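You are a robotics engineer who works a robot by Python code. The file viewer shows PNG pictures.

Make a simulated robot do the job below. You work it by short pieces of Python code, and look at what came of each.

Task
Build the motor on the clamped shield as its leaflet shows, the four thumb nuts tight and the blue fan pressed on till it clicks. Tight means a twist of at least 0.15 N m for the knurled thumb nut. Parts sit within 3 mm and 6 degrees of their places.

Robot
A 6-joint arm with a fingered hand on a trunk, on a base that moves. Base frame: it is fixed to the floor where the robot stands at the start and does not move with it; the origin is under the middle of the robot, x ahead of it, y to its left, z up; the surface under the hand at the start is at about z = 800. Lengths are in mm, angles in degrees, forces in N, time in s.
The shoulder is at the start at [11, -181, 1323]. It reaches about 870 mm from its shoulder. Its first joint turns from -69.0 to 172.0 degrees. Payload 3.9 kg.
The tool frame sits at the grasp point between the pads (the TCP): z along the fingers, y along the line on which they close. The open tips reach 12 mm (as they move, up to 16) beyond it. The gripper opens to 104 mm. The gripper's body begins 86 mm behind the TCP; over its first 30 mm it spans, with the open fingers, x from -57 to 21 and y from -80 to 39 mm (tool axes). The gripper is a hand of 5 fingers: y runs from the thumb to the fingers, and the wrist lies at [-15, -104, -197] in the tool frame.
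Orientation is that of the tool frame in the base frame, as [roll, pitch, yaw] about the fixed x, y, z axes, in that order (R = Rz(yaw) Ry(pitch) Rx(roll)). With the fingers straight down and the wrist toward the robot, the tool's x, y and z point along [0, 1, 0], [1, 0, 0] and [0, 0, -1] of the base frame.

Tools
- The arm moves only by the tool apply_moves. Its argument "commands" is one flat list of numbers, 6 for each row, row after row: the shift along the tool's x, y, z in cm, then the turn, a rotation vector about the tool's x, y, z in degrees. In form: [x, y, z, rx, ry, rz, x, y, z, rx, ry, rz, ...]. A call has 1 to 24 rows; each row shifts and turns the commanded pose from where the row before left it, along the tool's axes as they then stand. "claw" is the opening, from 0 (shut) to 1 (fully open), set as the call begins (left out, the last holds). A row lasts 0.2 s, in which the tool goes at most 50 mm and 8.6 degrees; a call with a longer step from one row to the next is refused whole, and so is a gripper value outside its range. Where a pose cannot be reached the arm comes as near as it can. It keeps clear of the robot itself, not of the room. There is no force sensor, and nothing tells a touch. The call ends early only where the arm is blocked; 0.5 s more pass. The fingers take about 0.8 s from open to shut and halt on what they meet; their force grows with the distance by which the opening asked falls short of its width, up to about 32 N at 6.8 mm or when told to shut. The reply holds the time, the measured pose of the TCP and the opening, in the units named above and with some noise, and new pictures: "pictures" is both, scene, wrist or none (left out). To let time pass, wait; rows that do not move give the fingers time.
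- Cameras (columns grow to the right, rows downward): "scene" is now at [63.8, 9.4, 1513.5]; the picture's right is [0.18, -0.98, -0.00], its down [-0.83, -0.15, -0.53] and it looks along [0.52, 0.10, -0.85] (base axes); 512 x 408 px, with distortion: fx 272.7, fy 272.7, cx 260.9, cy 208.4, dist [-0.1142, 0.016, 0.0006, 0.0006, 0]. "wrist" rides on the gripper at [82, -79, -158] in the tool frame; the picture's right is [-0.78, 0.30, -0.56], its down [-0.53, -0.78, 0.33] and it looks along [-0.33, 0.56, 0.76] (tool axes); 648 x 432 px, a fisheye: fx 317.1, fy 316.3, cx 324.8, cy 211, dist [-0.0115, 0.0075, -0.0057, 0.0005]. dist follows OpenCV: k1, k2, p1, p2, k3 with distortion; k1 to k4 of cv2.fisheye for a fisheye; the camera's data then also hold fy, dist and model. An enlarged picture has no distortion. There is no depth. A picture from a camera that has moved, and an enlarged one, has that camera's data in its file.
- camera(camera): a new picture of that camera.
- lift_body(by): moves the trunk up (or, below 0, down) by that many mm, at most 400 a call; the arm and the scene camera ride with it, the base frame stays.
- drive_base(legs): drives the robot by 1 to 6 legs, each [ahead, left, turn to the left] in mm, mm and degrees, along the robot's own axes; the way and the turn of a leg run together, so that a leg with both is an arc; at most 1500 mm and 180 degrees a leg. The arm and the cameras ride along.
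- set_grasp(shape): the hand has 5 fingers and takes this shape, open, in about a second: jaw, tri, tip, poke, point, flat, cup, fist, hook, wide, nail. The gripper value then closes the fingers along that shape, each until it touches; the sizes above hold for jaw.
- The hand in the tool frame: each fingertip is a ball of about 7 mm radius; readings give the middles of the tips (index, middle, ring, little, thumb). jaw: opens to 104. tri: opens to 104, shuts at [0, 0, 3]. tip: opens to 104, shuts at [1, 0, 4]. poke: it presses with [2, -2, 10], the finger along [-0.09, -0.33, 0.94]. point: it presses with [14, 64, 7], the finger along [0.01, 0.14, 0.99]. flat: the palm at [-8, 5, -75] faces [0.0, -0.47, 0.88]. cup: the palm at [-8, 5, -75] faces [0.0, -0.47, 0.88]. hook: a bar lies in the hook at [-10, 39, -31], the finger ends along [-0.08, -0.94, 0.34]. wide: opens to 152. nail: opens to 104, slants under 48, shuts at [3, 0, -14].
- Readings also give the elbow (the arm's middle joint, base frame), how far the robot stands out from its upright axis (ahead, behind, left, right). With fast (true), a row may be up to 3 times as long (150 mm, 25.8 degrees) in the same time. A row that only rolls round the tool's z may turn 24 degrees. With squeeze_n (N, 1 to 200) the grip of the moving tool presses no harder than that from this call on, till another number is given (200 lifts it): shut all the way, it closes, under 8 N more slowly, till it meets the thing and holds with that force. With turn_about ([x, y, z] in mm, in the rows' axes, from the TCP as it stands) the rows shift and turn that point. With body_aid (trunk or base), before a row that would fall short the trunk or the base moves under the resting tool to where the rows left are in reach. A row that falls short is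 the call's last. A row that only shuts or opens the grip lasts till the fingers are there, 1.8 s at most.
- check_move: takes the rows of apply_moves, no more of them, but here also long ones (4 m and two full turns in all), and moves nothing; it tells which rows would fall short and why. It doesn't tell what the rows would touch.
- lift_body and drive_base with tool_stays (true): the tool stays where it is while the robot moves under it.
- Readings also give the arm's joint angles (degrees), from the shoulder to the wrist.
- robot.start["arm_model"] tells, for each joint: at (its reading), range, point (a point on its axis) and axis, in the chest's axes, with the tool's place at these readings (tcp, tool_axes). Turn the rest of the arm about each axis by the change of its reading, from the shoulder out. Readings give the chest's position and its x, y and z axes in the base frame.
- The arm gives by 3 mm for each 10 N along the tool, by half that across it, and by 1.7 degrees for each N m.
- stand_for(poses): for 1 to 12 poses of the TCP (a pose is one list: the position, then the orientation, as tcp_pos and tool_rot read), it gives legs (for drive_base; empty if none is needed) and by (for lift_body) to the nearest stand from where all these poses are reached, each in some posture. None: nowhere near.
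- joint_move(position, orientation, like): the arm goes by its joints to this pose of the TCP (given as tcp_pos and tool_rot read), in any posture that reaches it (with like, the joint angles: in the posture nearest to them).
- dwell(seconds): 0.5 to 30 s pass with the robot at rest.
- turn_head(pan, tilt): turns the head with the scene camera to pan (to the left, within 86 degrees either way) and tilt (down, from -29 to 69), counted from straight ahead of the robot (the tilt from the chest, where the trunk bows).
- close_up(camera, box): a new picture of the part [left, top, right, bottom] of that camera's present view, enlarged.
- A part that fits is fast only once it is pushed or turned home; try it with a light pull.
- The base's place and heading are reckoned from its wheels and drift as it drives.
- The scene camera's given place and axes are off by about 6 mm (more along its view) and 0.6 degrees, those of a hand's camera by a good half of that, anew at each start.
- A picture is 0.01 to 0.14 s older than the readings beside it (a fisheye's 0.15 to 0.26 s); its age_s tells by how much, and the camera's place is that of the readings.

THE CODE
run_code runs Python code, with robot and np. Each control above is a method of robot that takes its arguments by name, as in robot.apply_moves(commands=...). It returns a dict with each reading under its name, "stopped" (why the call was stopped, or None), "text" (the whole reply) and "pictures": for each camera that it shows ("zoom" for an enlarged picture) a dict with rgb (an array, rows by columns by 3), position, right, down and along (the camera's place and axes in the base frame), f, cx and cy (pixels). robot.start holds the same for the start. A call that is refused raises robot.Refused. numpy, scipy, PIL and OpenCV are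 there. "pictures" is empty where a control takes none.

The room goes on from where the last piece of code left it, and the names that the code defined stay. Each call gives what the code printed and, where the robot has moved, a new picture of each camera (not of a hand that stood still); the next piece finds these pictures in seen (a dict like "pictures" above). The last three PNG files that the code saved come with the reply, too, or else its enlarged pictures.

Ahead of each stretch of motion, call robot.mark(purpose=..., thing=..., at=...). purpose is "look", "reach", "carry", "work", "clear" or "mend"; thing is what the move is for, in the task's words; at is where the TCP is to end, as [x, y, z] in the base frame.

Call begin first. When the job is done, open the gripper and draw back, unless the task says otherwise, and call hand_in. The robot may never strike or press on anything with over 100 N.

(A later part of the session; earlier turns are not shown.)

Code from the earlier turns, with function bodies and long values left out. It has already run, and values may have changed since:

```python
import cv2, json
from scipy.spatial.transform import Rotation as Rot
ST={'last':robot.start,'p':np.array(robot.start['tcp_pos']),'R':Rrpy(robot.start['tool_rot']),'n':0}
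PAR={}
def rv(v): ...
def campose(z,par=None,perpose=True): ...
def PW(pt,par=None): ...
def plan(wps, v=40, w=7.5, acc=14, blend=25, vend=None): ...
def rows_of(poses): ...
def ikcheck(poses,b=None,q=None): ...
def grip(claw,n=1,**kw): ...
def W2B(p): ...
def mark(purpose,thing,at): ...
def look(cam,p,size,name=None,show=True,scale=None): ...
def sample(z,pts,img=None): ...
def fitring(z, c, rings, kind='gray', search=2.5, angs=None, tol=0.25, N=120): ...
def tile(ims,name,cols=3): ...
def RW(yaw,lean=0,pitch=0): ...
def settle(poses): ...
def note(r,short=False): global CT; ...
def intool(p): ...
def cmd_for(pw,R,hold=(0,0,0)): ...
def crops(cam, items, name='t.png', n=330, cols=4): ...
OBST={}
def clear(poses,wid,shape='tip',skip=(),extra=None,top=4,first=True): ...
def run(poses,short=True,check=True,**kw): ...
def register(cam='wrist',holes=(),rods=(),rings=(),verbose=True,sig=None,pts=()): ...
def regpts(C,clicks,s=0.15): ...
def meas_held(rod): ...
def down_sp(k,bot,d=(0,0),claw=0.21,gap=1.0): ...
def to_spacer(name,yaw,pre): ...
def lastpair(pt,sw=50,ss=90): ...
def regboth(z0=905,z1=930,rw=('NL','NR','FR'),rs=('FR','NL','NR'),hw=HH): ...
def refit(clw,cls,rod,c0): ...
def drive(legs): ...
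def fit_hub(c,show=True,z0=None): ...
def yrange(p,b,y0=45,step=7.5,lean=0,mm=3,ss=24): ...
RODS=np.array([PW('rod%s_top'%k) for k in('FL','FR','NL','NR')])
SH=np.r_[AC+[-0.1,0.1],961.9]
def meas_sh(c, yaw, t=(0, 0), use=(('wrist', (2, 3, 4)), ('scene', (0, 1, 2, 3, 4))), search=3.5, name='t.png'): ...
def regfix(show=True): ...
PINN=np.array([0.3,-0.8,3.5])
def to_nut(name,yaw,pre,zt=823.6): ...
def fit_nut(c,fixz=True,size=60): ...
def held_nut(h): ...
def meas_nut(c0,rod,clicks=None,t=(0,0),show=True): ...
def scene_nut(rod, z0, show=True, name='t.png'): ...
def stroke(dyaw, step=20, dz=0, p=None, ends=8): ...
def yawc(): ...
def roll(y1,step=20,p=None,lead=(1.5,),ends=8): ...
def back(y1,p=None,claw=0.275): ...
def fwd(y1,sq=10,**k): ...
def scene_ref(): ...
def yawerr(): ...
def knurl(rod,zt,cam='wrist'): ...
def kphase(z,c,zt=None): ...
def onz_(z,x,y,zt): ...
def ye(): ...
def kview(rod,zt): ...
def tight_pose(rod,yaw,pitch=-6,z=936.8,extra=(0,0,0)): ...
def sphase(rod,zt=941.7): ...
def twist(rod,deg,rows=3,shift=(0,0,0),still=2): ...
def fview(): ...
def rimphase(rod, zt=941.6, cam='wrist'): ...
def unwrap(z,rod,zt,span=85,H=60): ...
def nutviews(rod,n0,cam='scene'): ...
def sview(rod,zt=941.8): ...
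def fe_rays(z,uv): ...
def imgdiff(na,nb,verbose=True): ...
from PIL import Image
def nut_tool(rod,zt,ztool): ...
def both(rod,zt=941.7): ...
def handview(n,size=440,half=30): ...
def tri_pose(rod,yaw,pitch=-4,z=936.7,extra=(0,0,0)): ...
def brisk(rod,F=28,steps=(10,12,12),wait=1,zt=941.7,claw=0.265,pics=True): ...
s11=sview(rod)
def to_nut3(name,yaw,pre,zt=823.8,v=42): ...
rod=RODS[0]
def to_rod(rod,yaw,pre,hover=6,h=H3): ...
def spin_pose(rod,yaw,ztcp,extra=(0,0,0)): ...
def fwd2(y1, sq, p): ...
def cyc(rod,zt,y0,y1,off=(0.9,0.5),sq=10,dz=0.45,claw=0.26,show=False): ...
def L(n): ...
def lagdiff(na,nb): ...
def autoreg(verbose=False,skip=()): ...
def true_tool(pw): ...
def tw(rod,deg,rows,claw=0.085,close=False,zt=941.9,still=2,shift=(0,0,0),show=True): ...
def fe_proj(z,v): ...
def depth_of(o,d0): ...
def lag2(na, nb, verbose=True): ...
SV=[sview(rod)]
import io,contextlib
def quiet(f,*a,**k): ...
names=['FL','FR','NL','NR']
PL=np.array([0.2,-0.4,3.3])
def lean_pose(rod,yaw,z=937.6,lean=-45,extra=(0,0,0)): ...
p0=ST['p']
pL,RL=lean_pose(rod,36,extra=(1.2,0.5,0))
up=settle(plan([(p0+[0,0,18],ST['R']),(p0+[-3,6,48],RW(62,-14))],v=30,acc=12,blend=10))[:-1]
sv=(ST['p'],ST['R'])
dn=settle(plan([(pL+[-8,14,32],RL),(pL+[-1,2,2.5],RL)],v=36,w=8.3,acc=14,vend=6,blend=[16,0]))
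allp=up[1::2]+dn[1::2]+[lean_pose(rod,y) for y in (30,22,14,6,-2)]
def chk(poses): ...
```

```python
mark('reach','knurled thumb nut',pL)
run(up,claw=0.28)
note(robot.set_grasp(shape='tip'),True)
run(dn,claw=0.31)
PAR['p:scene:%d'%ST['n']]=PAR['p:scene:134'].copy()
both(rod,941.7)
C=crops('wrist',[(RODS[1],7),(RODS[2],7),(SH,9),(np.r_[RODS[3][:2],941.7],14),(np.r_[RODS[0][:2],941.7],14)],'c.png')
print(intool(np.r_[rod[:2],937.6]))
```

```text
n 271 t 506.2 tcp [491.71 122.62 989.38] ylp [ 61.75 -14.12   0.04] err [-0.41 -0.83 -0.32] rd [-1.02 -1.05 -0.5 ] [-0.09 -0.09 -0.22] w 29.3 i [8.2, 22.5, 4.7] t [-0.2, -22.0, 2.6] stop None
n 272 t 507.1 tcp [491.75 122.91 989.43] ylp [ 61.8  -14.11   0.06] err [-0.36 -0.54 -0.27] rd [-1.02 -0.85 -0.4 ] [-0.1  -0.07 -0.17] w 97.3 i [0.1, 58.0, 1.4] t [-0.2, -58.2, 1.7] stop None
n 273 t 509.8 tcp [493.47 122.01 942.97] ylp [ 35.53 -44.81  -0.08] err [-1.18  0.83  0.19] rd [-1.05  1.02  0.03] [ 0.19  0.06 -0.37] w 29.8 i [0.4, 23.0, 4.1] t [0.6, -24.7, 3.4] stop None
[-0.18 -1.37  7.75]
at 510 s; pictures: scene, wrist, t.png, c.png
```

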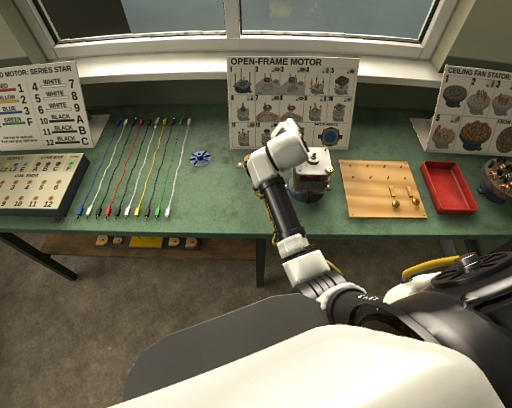

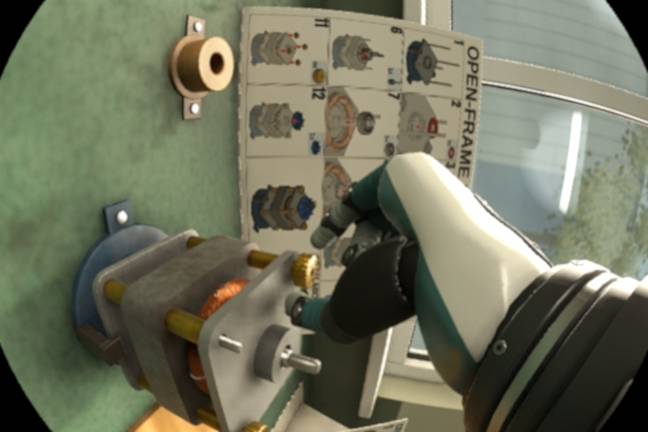

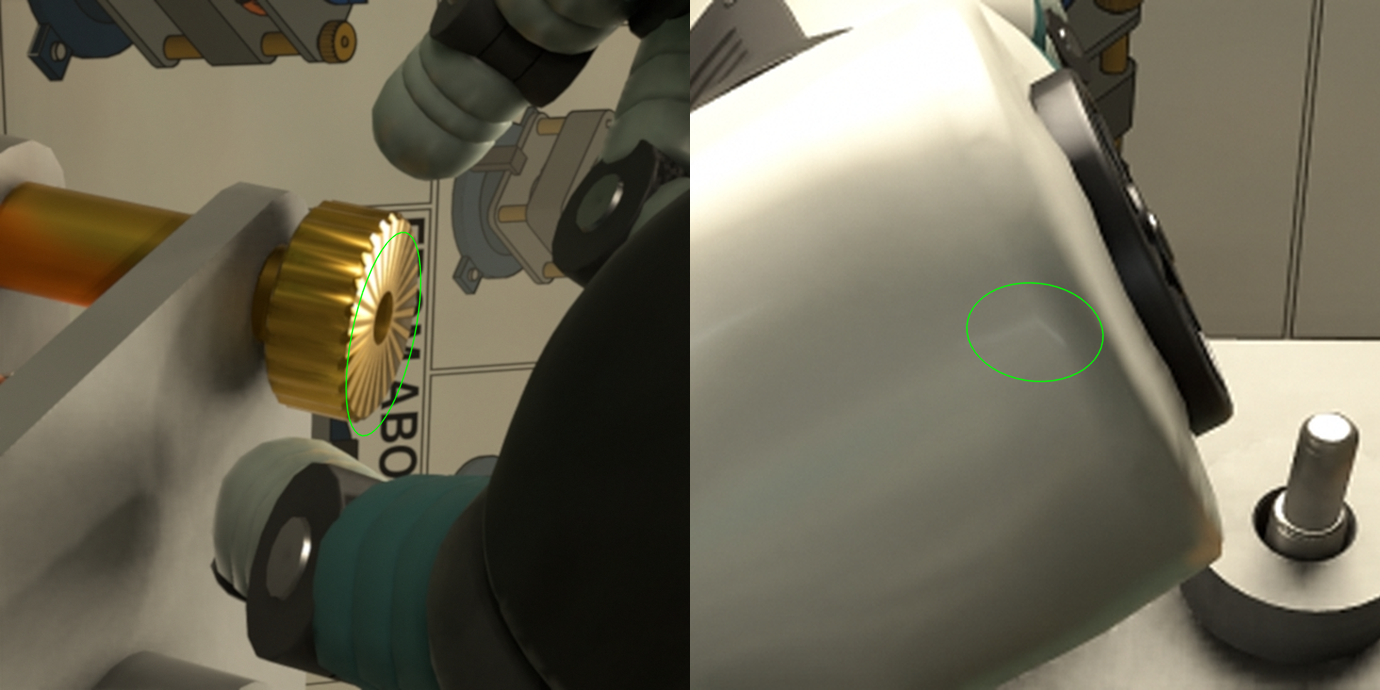

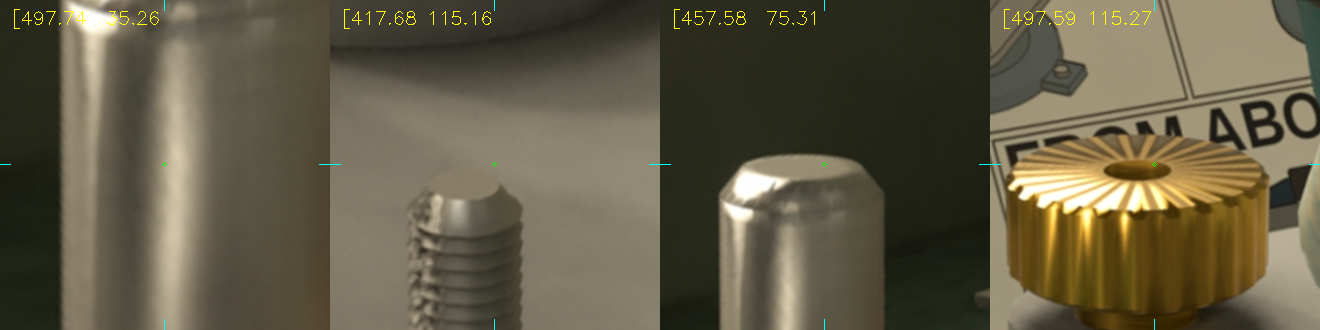

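```python
C3=crops('wrist',[('screwL',12),('rscrew',12)],'c.png')
```

```text
at 510 s; pictures: c.png
```

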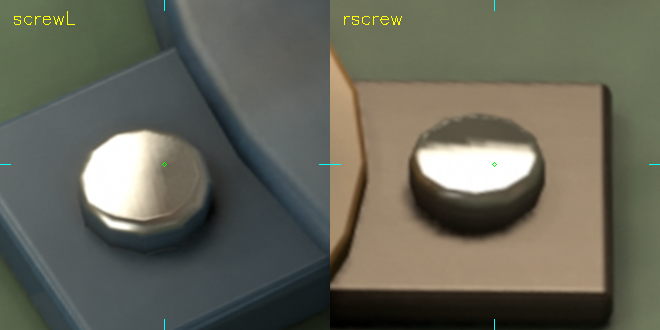

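```python
d=register('wrist',pts=regpts(C,[(464,184),(802,167),(1137,170)])+regpts(C3,[(144,176),(476,156)],0.3),sig=[1.5,1.5,1.5,.3,.3,.3])
q=true_tool(np.r_[rod[:2],937.6]); print(q, 'world offset of pinch centre', -(ST['Rm']@(q-PL)))
```

```text
reg wrist [ 0.08 -1.83  0.02  0.11  0.05  0.22] res [ 0.22 -0.07 -1.36  0.17  1.01  0.04  0.79 -0.03 -1.66 -0.11]
[ 0.91 -0.39  6.68] world offset of pinch centre [-1.11  1.52  2.89]
at 510 s; pictures: none, as the robot has not moved
```

```python
mark('work','knurled thumb nut',ST['p'])
p=ST['p']-ST['Rm']@(PL-q)*1.0
print(p-ST['p'])
run([(p,ST['R'])]*2,claw=0.31); nfree=ST['n']
def sidev(rod,zt=941.7):
    z=look('wrist',np.r_[rod[:2],zt-4],45,show=False); c0=np.r_[rod[:2],zt]
    try: c=fitring(z,c0,[(2.78,1)],'log',search=4.5)[0]
    except Exception: c=c0
    return z,c
def sideshow(Z,name='t.png'):
    ims=[cv2.resize(np.ascontiguousarray(np.rot90(z['rgb'])),(450,450),interpolation=cv2.INTER_AREA) for z in Z]
    for im,z in zip(ims,Z): cv2.putText(im,str(z['pose']),(5,25),0,0.8,(0,255,255),2)
    tile(ims,name,3)
WV=[look('wrist',np.r_[rod[:2],937.6],60,show=False)]
grip(0.08,n=2,squeeze_n=200); print(ST['last']['fingertips']); lag2(nfree,ST['n'])
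WV.append(look('wrist',np.r_[rod[:2],937.6],60,show=False)); sideshow(WV)
```

```text
[ 1.11 -1.52 -2.89]
n 274 t 510.4 tcp [493.16 119.35 940.69] ylp [ 35.55 -44.79  -0.06] err [-2.59 -0.31  0.81] rd [-3.25 -0.86  0.52] [ 0.19  0.09 -0.36] w 29.8 i [0.4, 23.0, 4.1] t [0.6, -24.7, 3.4] stop None
n 275 t 511.9 tcp [491.57 121.05 942.  ] ylp [ 35.47 -44.77  -0.03] err [-4.19  1.39  2.12] rd [-3.65  1.04  1.32] [ 0.2   0.11 -0.47] w 16.3 i [0.9, 13.7, 2.7] t [2.4, -12.4, 1.6] stop None
[[0.9, 13.7, 2.7], [-8.4, -3.4, -55.1], [-24.8, -6.8, -63.1], [-36.1, -6.8, -67.7], [2.4, -12.4, 1.6]]
274 275 n 482 shift [ 2.41 -1.36  0.21] rot [0.02 0.16 0.  ] sd [0.03 0.01] res 0.14
at 512 s; pictures: scene, wrist, t.png
```

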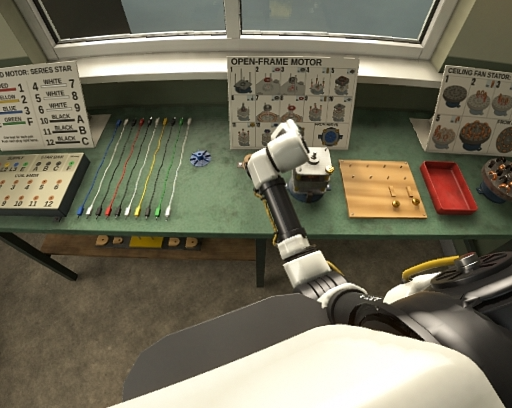

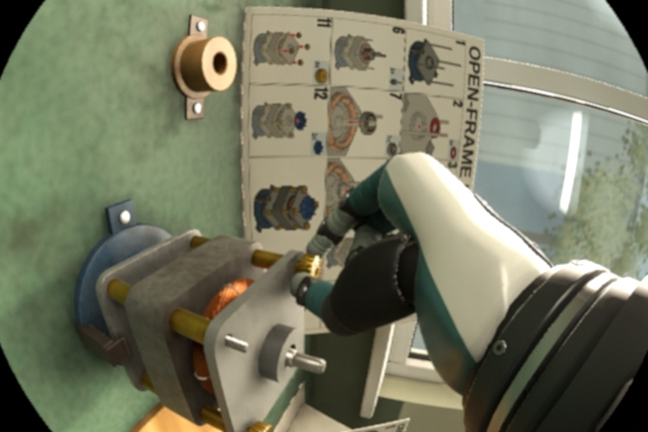

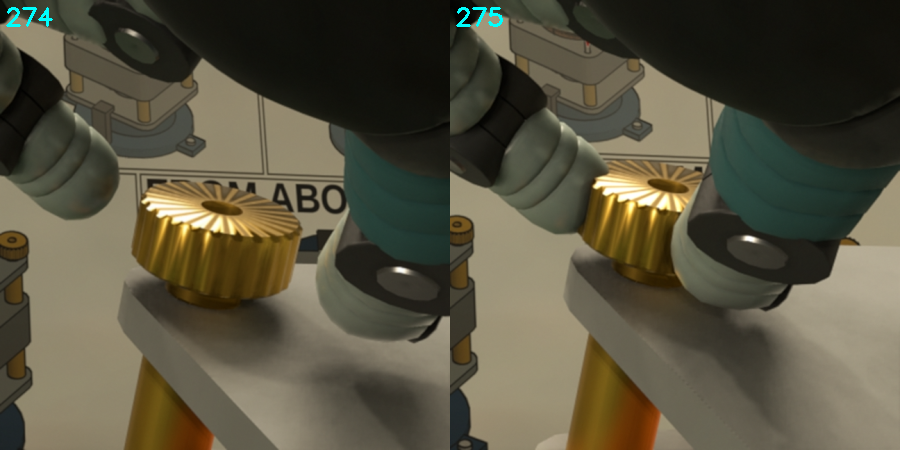

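```python
C=crops('wrist',[(RODS[2],8),(SH,10),(np.r_[RODS[0][:2],941.7],14),('screwL',12),('rscrew',12)],'c.png')
```

```text
at 512 s; pictures: c.png
```

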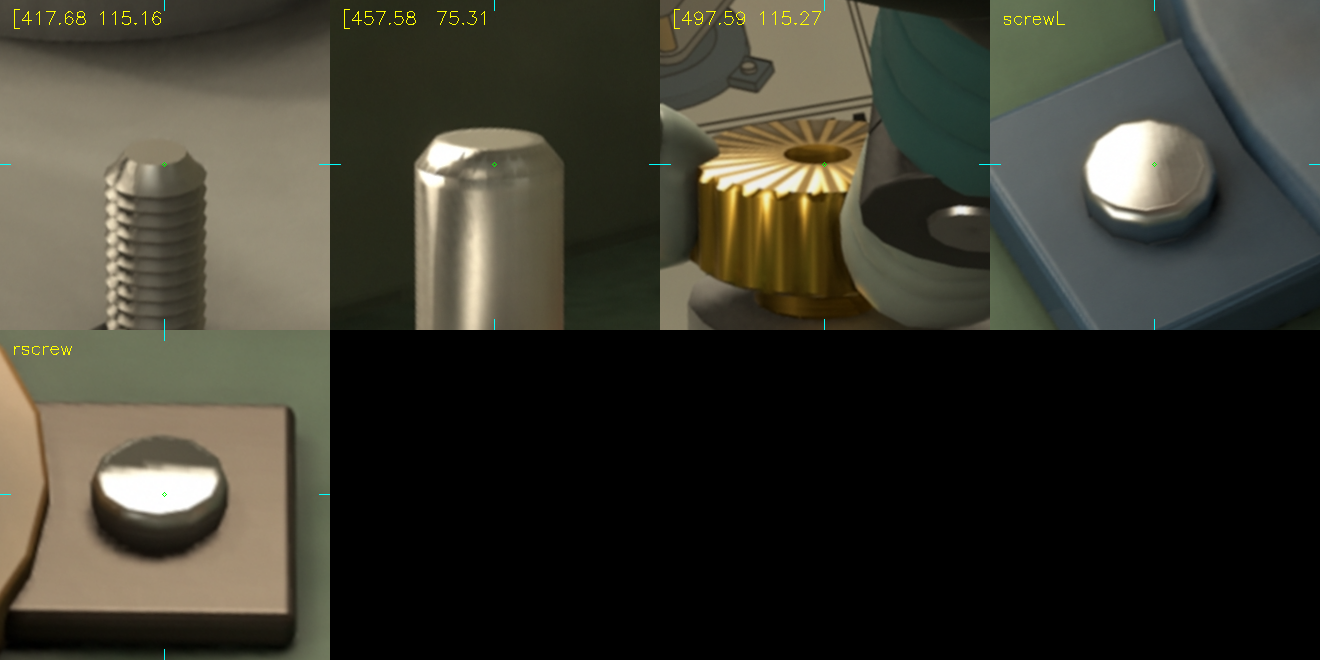

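```python
d=register('wrist',pts=regpts(C,[(155,151),(490,139),(818,154)])+regpts(C,[(1148,166),(159,476)],0.3),sig=[1.5,1.5,1.5,.3,.3,.3])
def tips_on_nut(rod):
    d=PAR.get('p:wrist:%d'%ST['n'],np.zeros(6)); R=rv(d[3:])@ST['Rm']; o=ST['pm']+d[:3]; yv=R[:,1]; h=np.cross(yv,[0,0,1.]); h*=np.sign(h@R[:,2])/np.linalg.norm(h)
    for nm,i in(('index',0),('thumb',4)):
        w=o+R@np.array(ST['last']['fingertips'][i]); v=w-W2B(np.r_[rod[:2],0]); print('  ',nm,'past the axis %.1f, along y %.1f, R %.1f, z %.1f'%(v@h,v[:2]@yv[:2],np.hypot(*v[:2]),w[2]))
    return h
h=tips_on_nut(rod); print(h,true_tool(np.r_[rod[:2],937.6]))
```

```text
reg wrist [ 0.75 -1.11 -1.53  0.17 -0.    0.34] res [ 0.14  0.01 -1.88 -0.1   1.42  0.22  0.84 -0.07 -1.96 -0.12]
   index past the axis -3.3, along y 12.9, R 13.4, z 938.0
   thumb past the axis -5.2, along y -13.2, R 14.1, z 937.6
[ 0.59 -0.81  0.  ] [-1.24  0.76  5.26]
at 512 s; pictures: none, as the robot has not moved
```

```python
def twl(rod,deg,rows,claw=0.08,shiftW=(0,0,0),still=2,close=False):
    sh=ST['R'].T@np.asarray(shiftW,float)
    ps=([(ST['p'],ST['R'])] if close else [])+twist(rod,deg,rows=rows,shift=sh,still=still)
    run(ps,claw=claw,squeeze_n=200); print('   tips',[ST['last']['fingertips'][i] for i in(0,4)],'ye',np.round(ye(),2))
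    WV.append(look('wrist',np.r_[rod[:2],937.6],60,show=False)); tips_on_nut(rod)
def side_unwrap(z,rod,az0,zt=941.7):
    c0=np.r_[rod[:2],zt]; o=campose(z)[0]
    # centre by the silhouette-free bore ring, else the raw pose
    try: c=fitring(z,c0,[(2.78,1)],'log',search=5)[0]
    except Exception: c=c0
    th=np.radians(az0+np.linspace(-85,85,1360)); prof=np.r_[np.c_[np.linspace(6,10.8,30),np.zeros(30)],np.c_[np.full(60,10.8),np.linspace(-.1,-9,60)]]
    G=c+np.stack([prof[:,0,None]*np.cos(th),prof[:,0,None]*np.sin(th),prof[:,1,None]+0*th],-1)
    im=np.clip(np.asarray(sample(z,G)),0,255).astype(np.uint8)
    for a in np.arange(-75,76,15): x_=int((a+85)/170*1359); cv2.line(im,(x_,0),(x_,6),(0,255,255),1); cv2.line(im,(x_,84),(x_,90),(0,255,255),1)
    cv2.putText(im,str(z['pose']),(5,20),0,0.6,(0,0,255),2); return im
twl(rod,11,2,shiftW=3.2*h)
o=campose(WV[-1])[0]; az0=np.round(np.degrees(np.arctan2(*(o-rod)[1::-1]))/15)*15-15; print(az0)
sideshow(WV[-3:]); Image.fromarray(np.vstack([side_unwrap(z,rod,az0) for z in WV[-4:]])).save('u.png')
```

```text
n 276 t 512.9 tcp [493.84 121.77 940.94] ylp [ 24.99 -44.68  -0.05] err [-4.66  4.06  1.05] rd [-4.6   4.69  0.72] [0.31 0.1  0.07] w 16.7 i [2.1, 13.4, 3.6] t [0.7, -13.8, 1.9] stop None
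   tips [[2.1, 13.4, 3.6], [0.7, -13.8, 1.9]] ye [0.07 0.11]
   index past the axis -4.3, along y 14.0, R 14.6, z 936.9
   thumb past the axis -4.5, along y -13.2, R 14.0, z 939.1
120.0
at 513 s; pictures: scene, wrist, t.png, u.png
```

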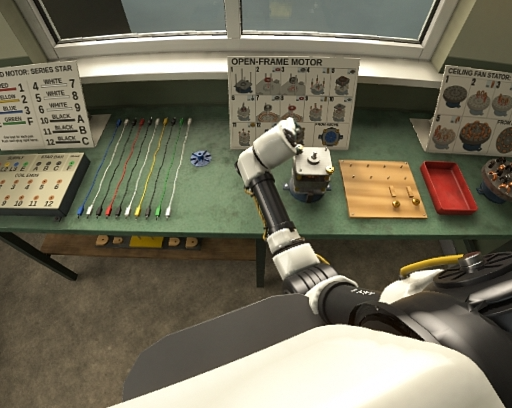

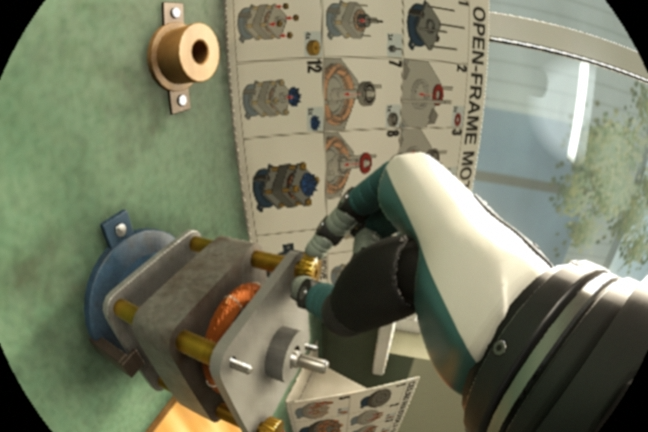

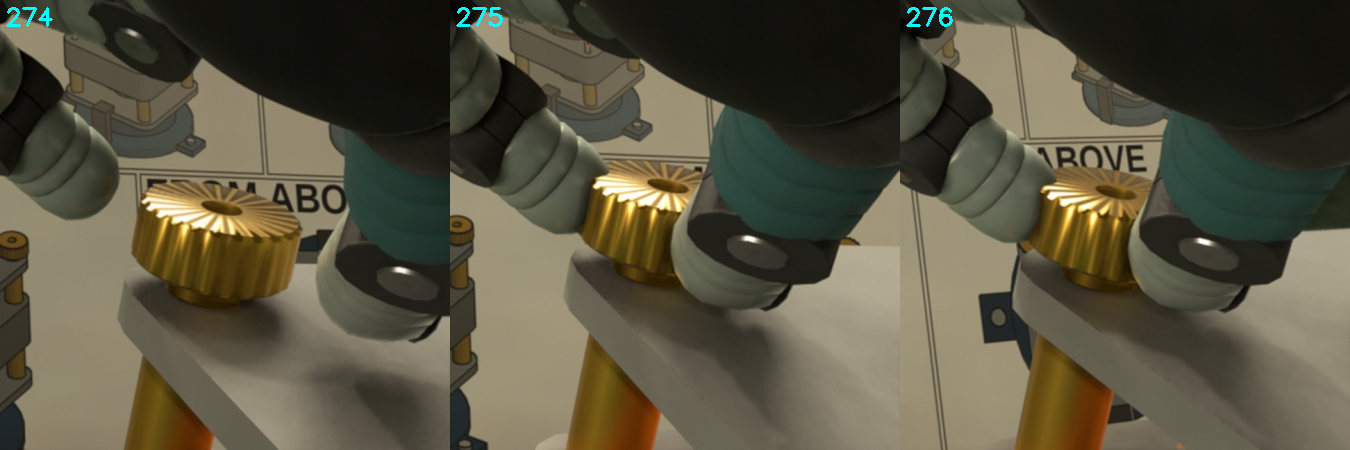

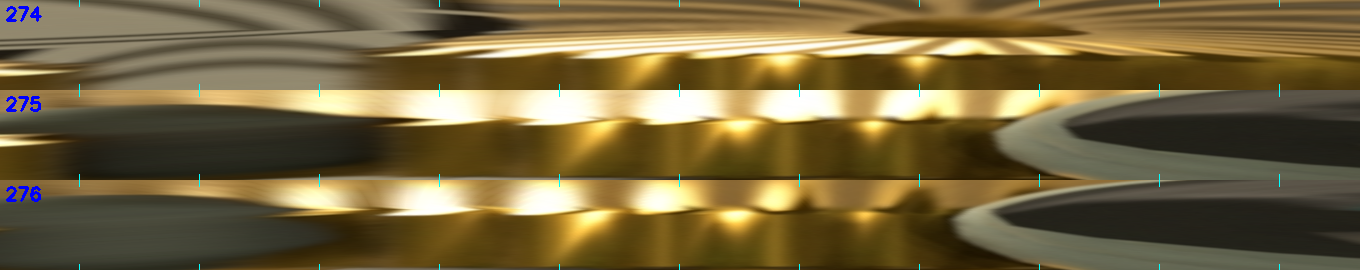

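```python
h=tips_on_nut(rod)
twl(rod,9,2,shiftW=-1.0*h)
sideshow(WV[-3:]); Image.fromarray(np.vstack([side_unwrap(z,rod,az0) for z in WV[-3:]])).save('u.png')
lag2(275,276); lag2(276,277)
```

```text
index past the axis -4.3, along y 14.0, R 14.6, z 936.9
   thumb past the axis -4.5, along y -13.2, R 14.0, z 939.1
n 277 t 514.2 tcp [494.23 124.62 941.42] ylp [ 16.12 -44.53   0.12] err [-4.71  5.8   1.54] rd [-2.34  5.28  1.32] [0.43 0.21 0.08] w 13.2 i [2.9, 9.5, 2.5] t [4.8, -8.4, 0.9] stop None
   tips [[2.9, 9.5, 2.5], [4.8, -8.4, 0.9]] ye [0.08 0.2 ]
   index past the axis -8.3, along y 10.4, R 13.3, z 937.6
   thumb past the axis -10.8, along y -7.5, R 13.2, z 937.4
275 276 n 285 shift [ 2.33  0.47 -2.16] rot [-0.4  -0.08 -0.56] sd [0.04 0.02] res 0.18
276 277 n 330 shift [ 0.9   0.93 -1.16] rot [0.22 0.33 0.06] sd [0.04 0.01] res 0.17
at 514 s; pictures: scene, wrist, t.png, u.png
```

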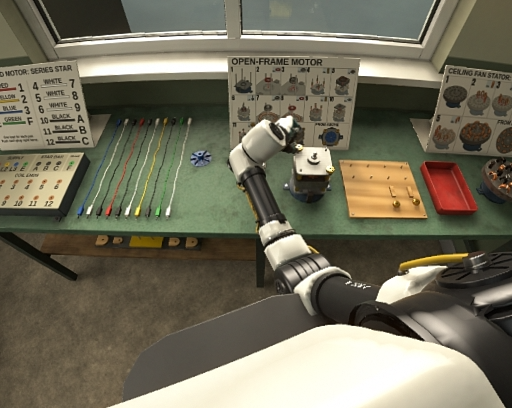

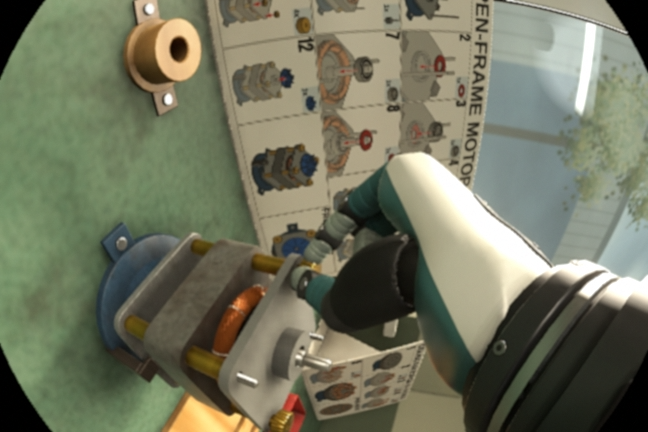

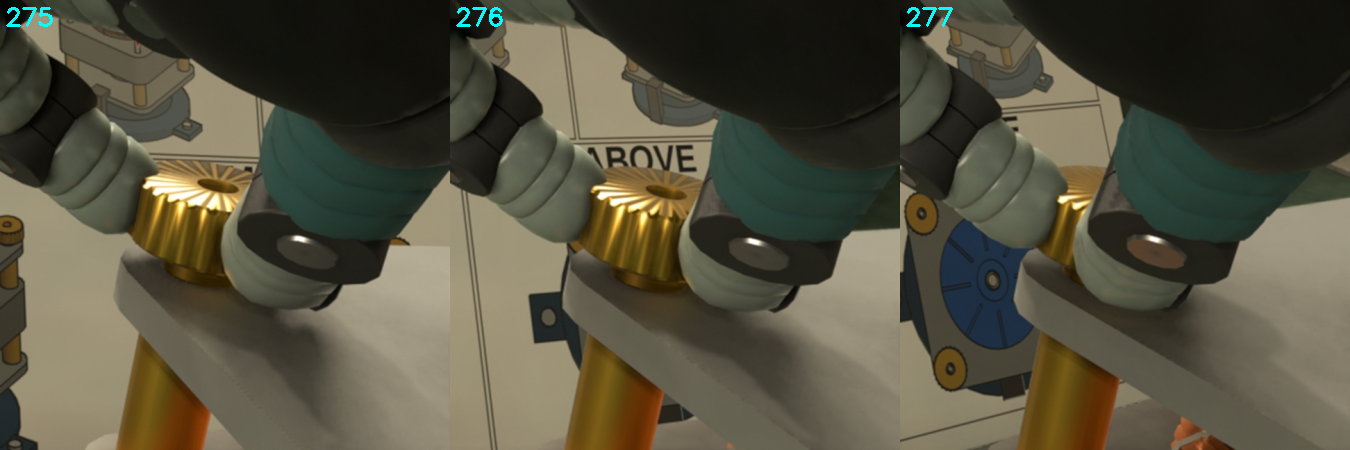

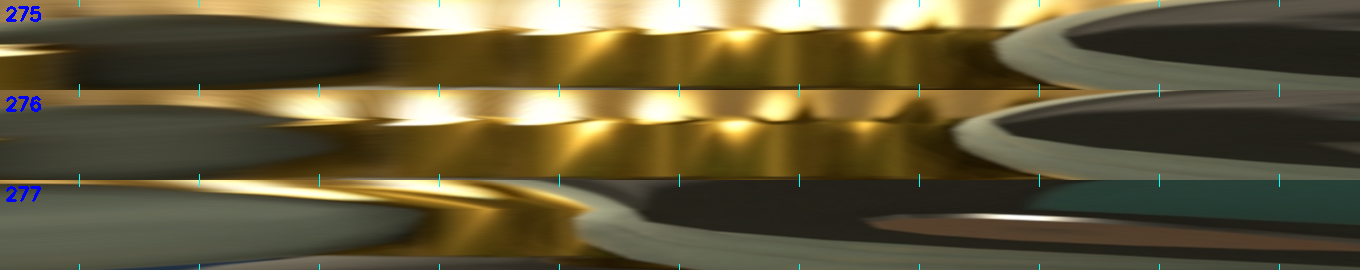

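```python
nh=ST['n']; grip(0.31,n=2); x=lag2(nh,ST['n']); print('about the vertical',-(ST['R']@x[3:])[2],'ye',ye())
WV.append(look('wrist',np.r_[rod[:2],937.6],60,show=False))
C=crops('wrist',[(RODS[2],8),(SH,10),(np.r_[RODS[0][:2],941.7],14),('screwL',12),('rscrew',12)],'c.png')
```

```text
n 278 t 515.5 tcp [497.7  116.92 940.  ] ylp [ 15.9  -44.85   0.31] err [-1.24 -1.89  0.12] rd [-1.84 -0.42 -0.48] [ 0.08  0.25 -0.28] w 34.1 i [0.0, 24.8, 4.0] t [0.5, -24.3, 2.8] stop None
277 278 n 320 shift [-4.62 -0.46  5.42] rot [ 0.28 -0.39  0.22] sd [0.03 0.01] res 0.14
about the vertical 0.3527420336054817 ye (np.float64(-0.28077327484421555), np.float64(-0.3389137740278852))
at 516 s; pictures: scene, wrist, c.png
```

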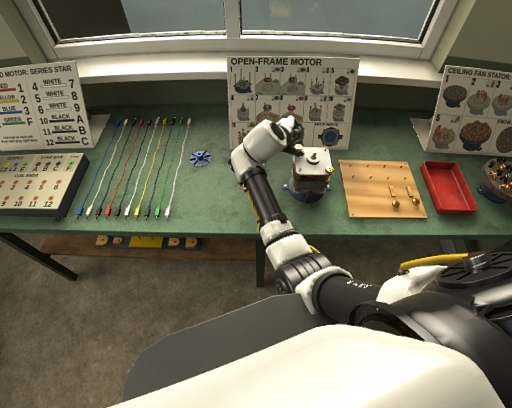

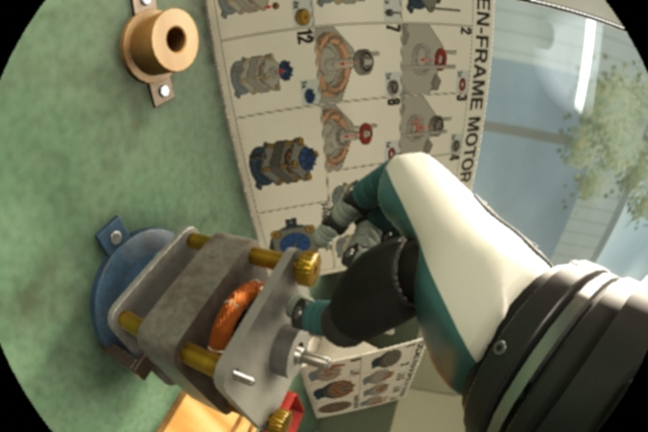

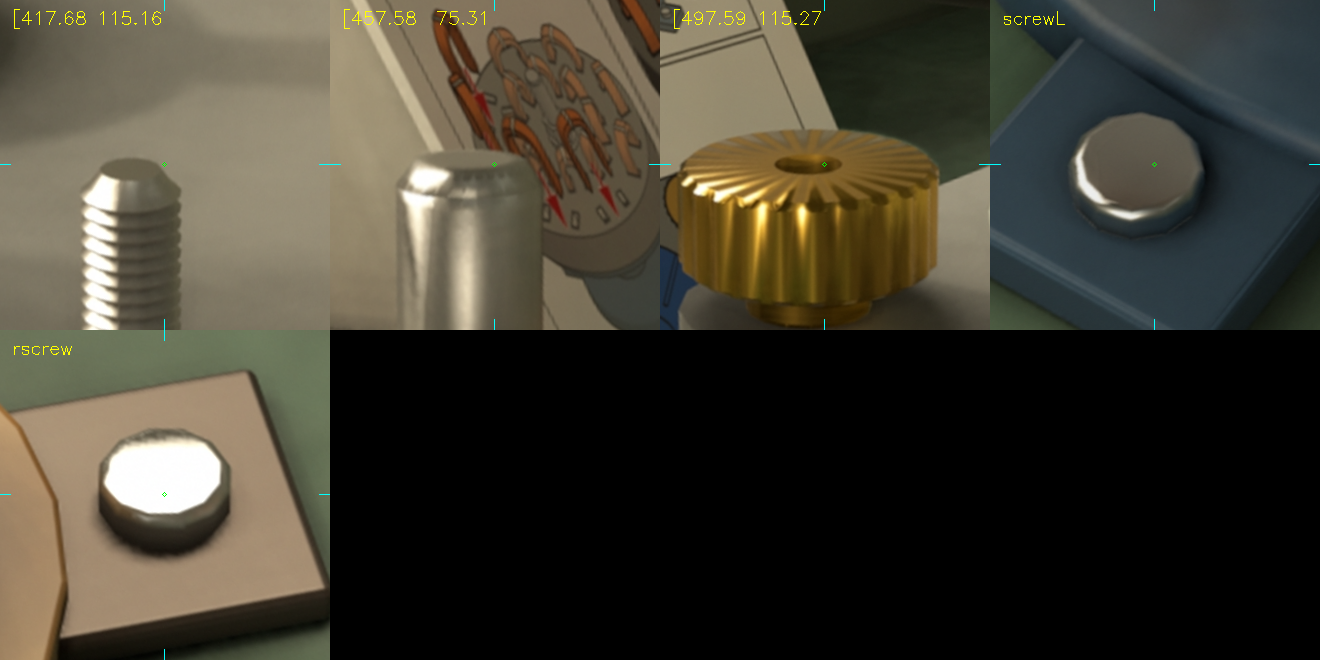

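```python
d=register('wrist',pts=regpts(C,[(132,169),(470,161),(808,165)])+regpts(C,[(1137,159),(163,472)],0.3),sig=[1.5,1.5,1.5,.3,.3,.3])
h=tips_on_nut(rod); print(true_tool(np.r_[rod[:2],937.6]))
WV[-1]=look('wrist',np.r_[rod[:2],937.6],60,show=False)
Image.fromarray(np.vstack([side_unwrap(z,rod,az0) for z in (WV[1],WV[2],WV[-1])])).save('u.png')
```

```text
reg wrist [-1.42 -0.49  0.03  0.24 -0.    0.3 ] res [ 0.1  -0.21 -0.9   0.2   1.11  0.22  0.58 -0.19 -1.88 -0.1 ]
   index past the axis 3.2, along y 25.4, R 25.6, z 937.1
   thumb past the axis 2.0, along y -23.7, R 23.8, z 937.8
[ 2.   -0.57  1.45]
at 516 s; pictures: u.png
```

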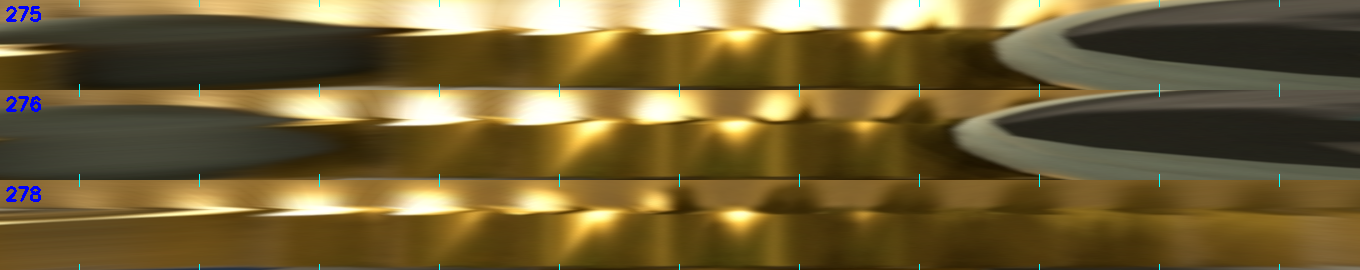

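```python
nfree=ST['n']; WV=[WV[-1]]
twl(rod,11,2,close=True); x=lag2(nfree,ST['n']); print('about the vertical',-(ST['R']@x[3:])[2])
sideshow(WV[-3:]); Image.fromarray(np.vstack([side_unwrap(z,rod,az0) for z in WV[-3:]])).save('u.png')
```

```text
n 279 t 518.0 tcp [496.67 117.71 939.42] ylp [  4.92 -45.09  -0.  ] err [-2.43 -0.75 -0.46] rd [-1.5  -0.46 -0.98] [-0.09 -0.01 -0.04] w 15.6 i [1.1, 12.9, 3.4] t [-1.1, -15.7, 2.4] stop None
   tips [[1.1, 12.9, 3.4], [-1.1, -15.7, 2.4]] ye [-0.04 -0.09]
   index past the axis 0.7, along y 14.0, R 14.1, z 936.2
   thumb past the axis 1.5, along y -14.6, R 14.6, z 938.5
278 279 n 300 shift [0.72 0.25 0.3 ] rot [-0.25 -0.33  0.05] sd [0.04 0.01] res 0.17
about the vertical -0.1404772732839845
at 518 s; pictures: scene, wrist, t.png, u.png
```

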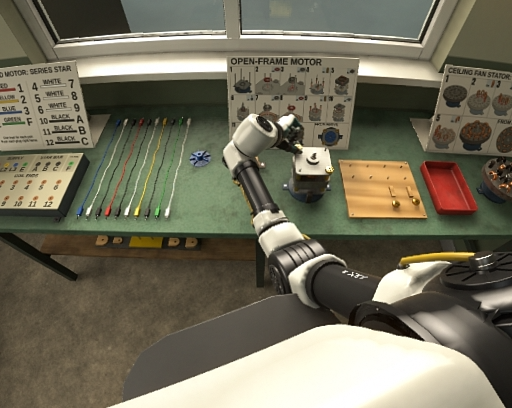

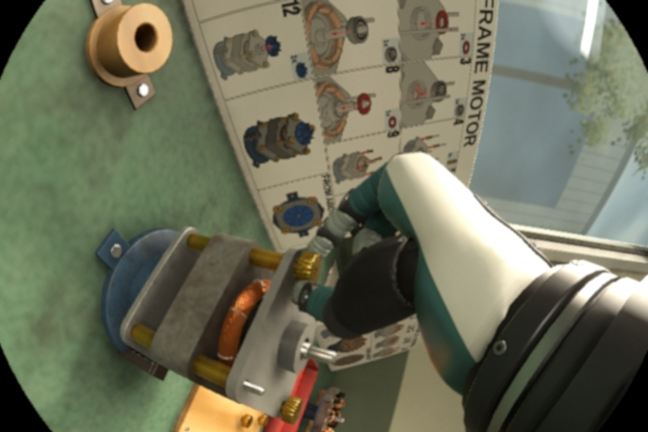

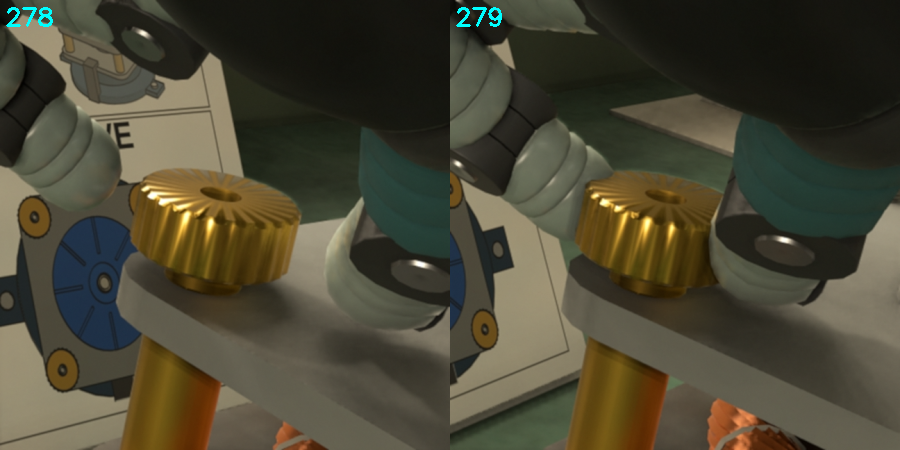

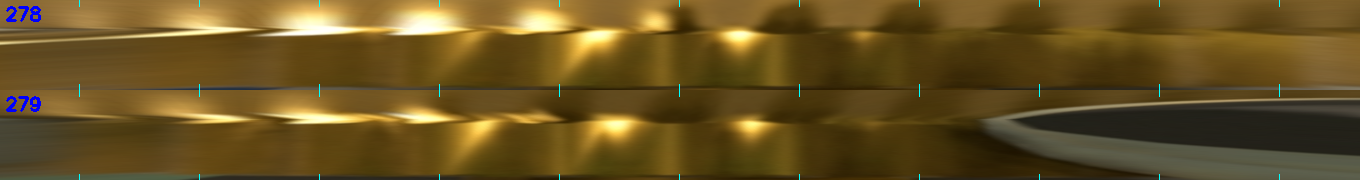

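```python
twl(rod,10,2); x=lag2(279,ST['n']); print('about the vertical',-(ST['R']@x[3:])[2])
sideshow(WV[-3:]); Image.fromarray(np.vstack([side_unwrap(z,rod,az0) for z in WV[-3:]])).save('u.png')
```

```text
n 280 t 518.9 tcp [497.76 117.61 938.26] ylp [ -4.97 -44.86  -0.24] err [-1.52 -0.57 -1.63] rd [-1.78  0.32  0.22] [ 0.13 -0.18  0.24] w 15.3 i [1.1, 12.9, 3.4] t [-1.8, -17.0, 3.7] stop None
   tips [[1.1, 12.9, 3.4], [-1.8, -17.0, 3.7]] ye [0.24 0.26]
   index past the axis 0.5, along y 15.0, R 15.0, z 935.1
   thumb past the axis 2.8, along y -14.9, R 15.2, z 936.9
279 280 n 334 shift [0.35 0.4  0.08] rot [-0.44  0.16 -0.33] sd [0.04 0.01] res 0.15
about the vertical -0.5424862926773926
at 519 s; pictures: scene, wrist, t.png, u.png
```

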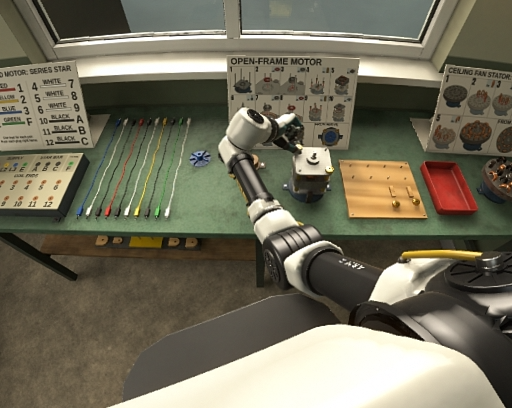

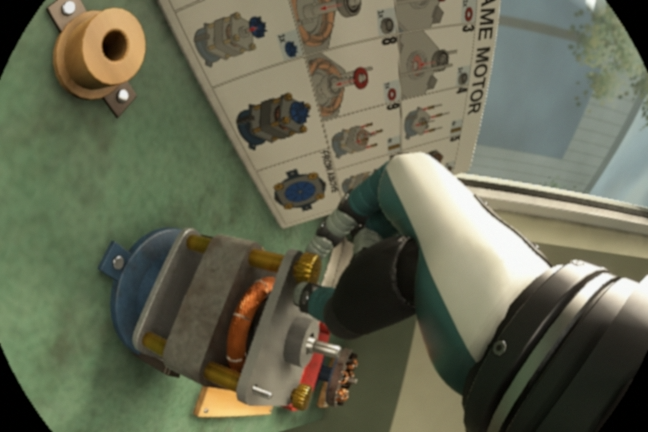

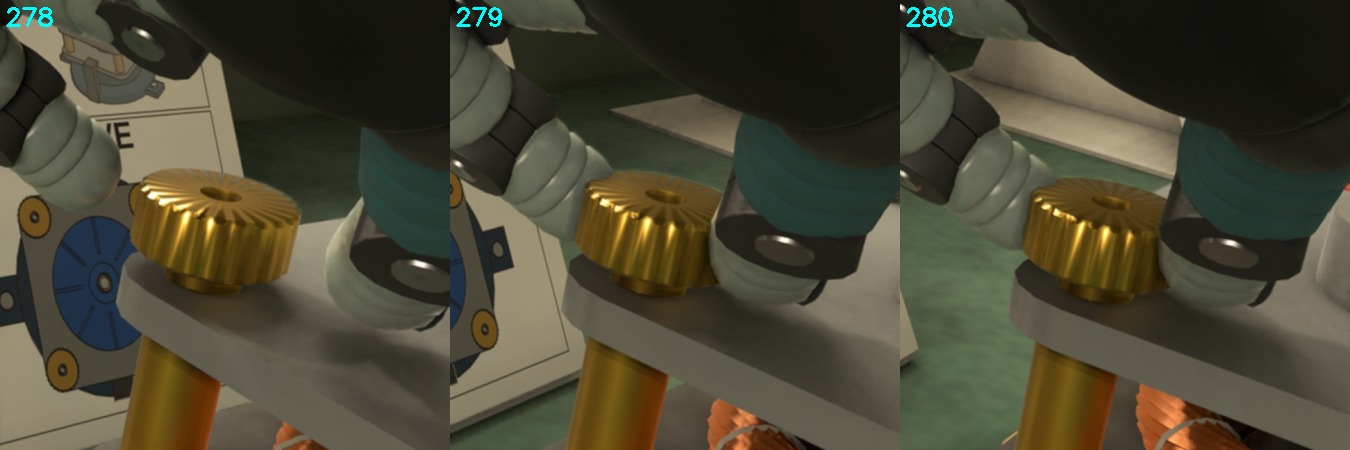

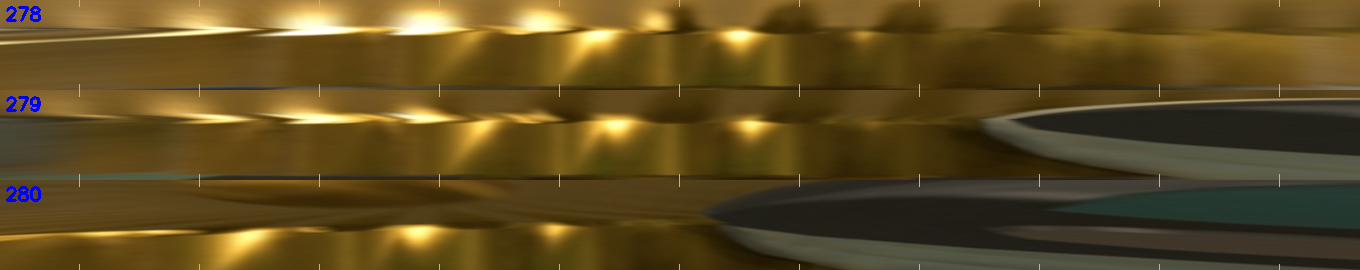

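```python
mark('clear','knurled thumb nut',ST['p'])
nh=ST['n']; grip(0.31,n=2); x=lag2(nh,ST['n']); print('about the vertical',-(ST['R']@x[3:])[2],'ye',ye())
WV.append(look('wrist',np.r_[rod[:2],937.6],60,show=False)); sideshow(WV[-3:])
```

```text
n 281 t 521.0 tcp [498.5  117.63 939.96] ylp [ -5.13 -45.    -0.  ] err [-0.78 -0.54  0.08] rd [-2.28  0.22  0.32] [-0.   -0.   -0.08] w 31.3 i [1.2, 22.9, 4.6] t [-0.3, -24.2, 3.0] stop None
280 281 n 473 shift [-0.61 -0.91 -1.09] rot [ 0.46 -0.11  0.26] sd [0.02 0.01] res 0.12
about the vertical 0.506282741177748 ye (np.float64(-0.08037282318613866), np.float64(-0.056565175117908165))
at 521 s; pictures: scene, wrist, t.png
```

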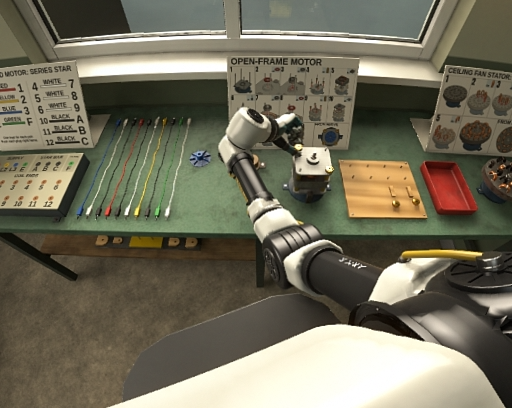

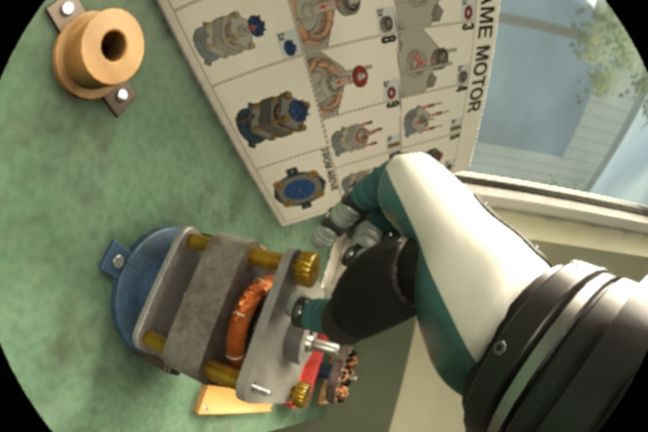

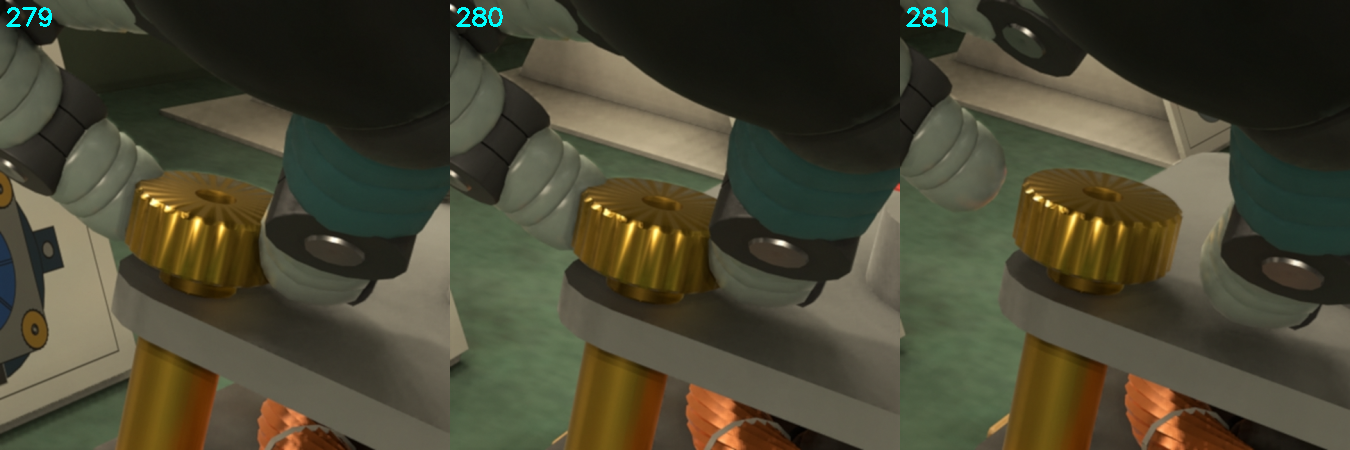

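```python
p0=ST['p']
def to_nut2(name,yaw,pre,blend,zt=825.5,v=42):
    p=PW(name); R=RW(yaw); tgt=cmd_for([p[0],p[1],zt-3.5],R,PINN)
    ps=settle(plan(pre+[(tgt+[0,0,42],R),(tgt,R)],v=v,w=8.3,acc=13,vend=6,blend=blend+[24,0]))
    print(ikcheck(ps),len(ps)); clear(ps,33,'tip',first=False,skip=('board',),top=6); return tgt,ps
for ym,yf in [(45,62),(55,62),(60,66)]:
    tgt,ps=to_nut2('n3',yf,[(p0+[0,3,36],RW(0,-41)),(cmd_for([465,70,1010],RW(ym-12,-14)),RW(ym-12,-14)),(cmd_for([410,-70,965],RW(yf)),RW(yf))],[14,45,45])
```

```text
{'margin': np.float64(6.9), 'sing': 27, 'err': np.float64(0.0), 'dq': np.float64(22.2), 'q': array([  2.,  58.,   0.,  57., 100., -65., -82.])} 21
clear [('n3', (4.8, 'thumb', 0.99)), ('nutFL', (9.1, 'thumb', 0.0)), ('rodFL', (16.8, 'thumb', 0.0)), ('topplate', (18.8, 'thumb', 0.0)), ('shaft', (21.6, 'thumb', 0.09)), ('hub', (24.2, 'thumb', 0.0))]
{'margin': np.float64(6.9), 'sing': 27, 'err': np.float64(0.0), 'dq': np.float64(19.9), 'q': array([  2.,  58.,   0.,  57., 100., -65., -82.])} 22
clear [('n3', (4.8, 'thumb', 0.99)), ('nutFL', (8.9, 'thumb', 0.0)), ('rodFL', (16.6, 'thumb', 0.0)), ('topplate', (18.6, 'thumb', 0.0)), ('shaft', (21.2, 'thumb', 0.09)), ('hub', (24.2, 'thumb', 0.0))]
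{'margin': np.float64(6.9), 'sing': 32, 'err': np.float64(0.0), 'dq': np.float64(18.2), 'q': array([  6.,  57.,   0.,  53.,  98., -70., -87.])} 23
clear [('n3', (4.8, 'thumb', 0.99)), ('nutFL', (8.6, 'thumb', 0.0)), ('rodFL', (16.3, 'thumb', 0.0)), ('topplate', (18.2, 'thumb', 0.0)), ('shaft', (21.1, 'thumb', 0.11)), ('hub', (24.0, 'thumb', 0.0))]
at 521 s; pictures: none, as the robot has not moved
```

```python
print(chk(ps))
mark('reach','knurled thumb nut',tgt)
run(ps,claw=0.32)
PAR['p:scene:%d'%ST['n']]=PAR['p:scene:134'].copy()
zw,zs,out=fit_nut(PW('n3'))
s=sview(RODS[0],941.7); Image.fromarray(np.vstack([unwrap(z,RODS[0],941.7) for z in (SV[-1],s)]+[unwrap(z,RODS[3],941.7) for z in (s11,sview(RODS[3]))])).save('u.png')
```

```text
every row is in reach
fingertips at the last pose, as now bent (base frame): [[391.0, -174.0, 822.0], [388.0, -202.0, 874.0], [402.0, -212.0, 882.0], [412.0, -217.0, 888.0], [372.0, -217.0, 823.0]]
n 282 t 526.6 tcp [ 381.48 -194.06  827.23] ylp [65.83 -0.   -0.21] err [-3.52  1.28  1.53] rd [-1.51  0.25  0.1 ] [ 0.19 -0.09 -0.13] w 31.7 i [-0.8, 24.0, 3.6] t [-0.3, -24.2, 3.0] stop None
wrist (array([ 386.99, -195.21,  823.97]), array([3.04]), 0.725) tool [-2.87  1.64  3.26]
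scene (array([ 386.87, -197.39,  823.97]), array([2.72]), 0.9) tool [-3.65 -0.4   3.26]
at 527 s; pictures: scene, wrist, t.png, u.png
```

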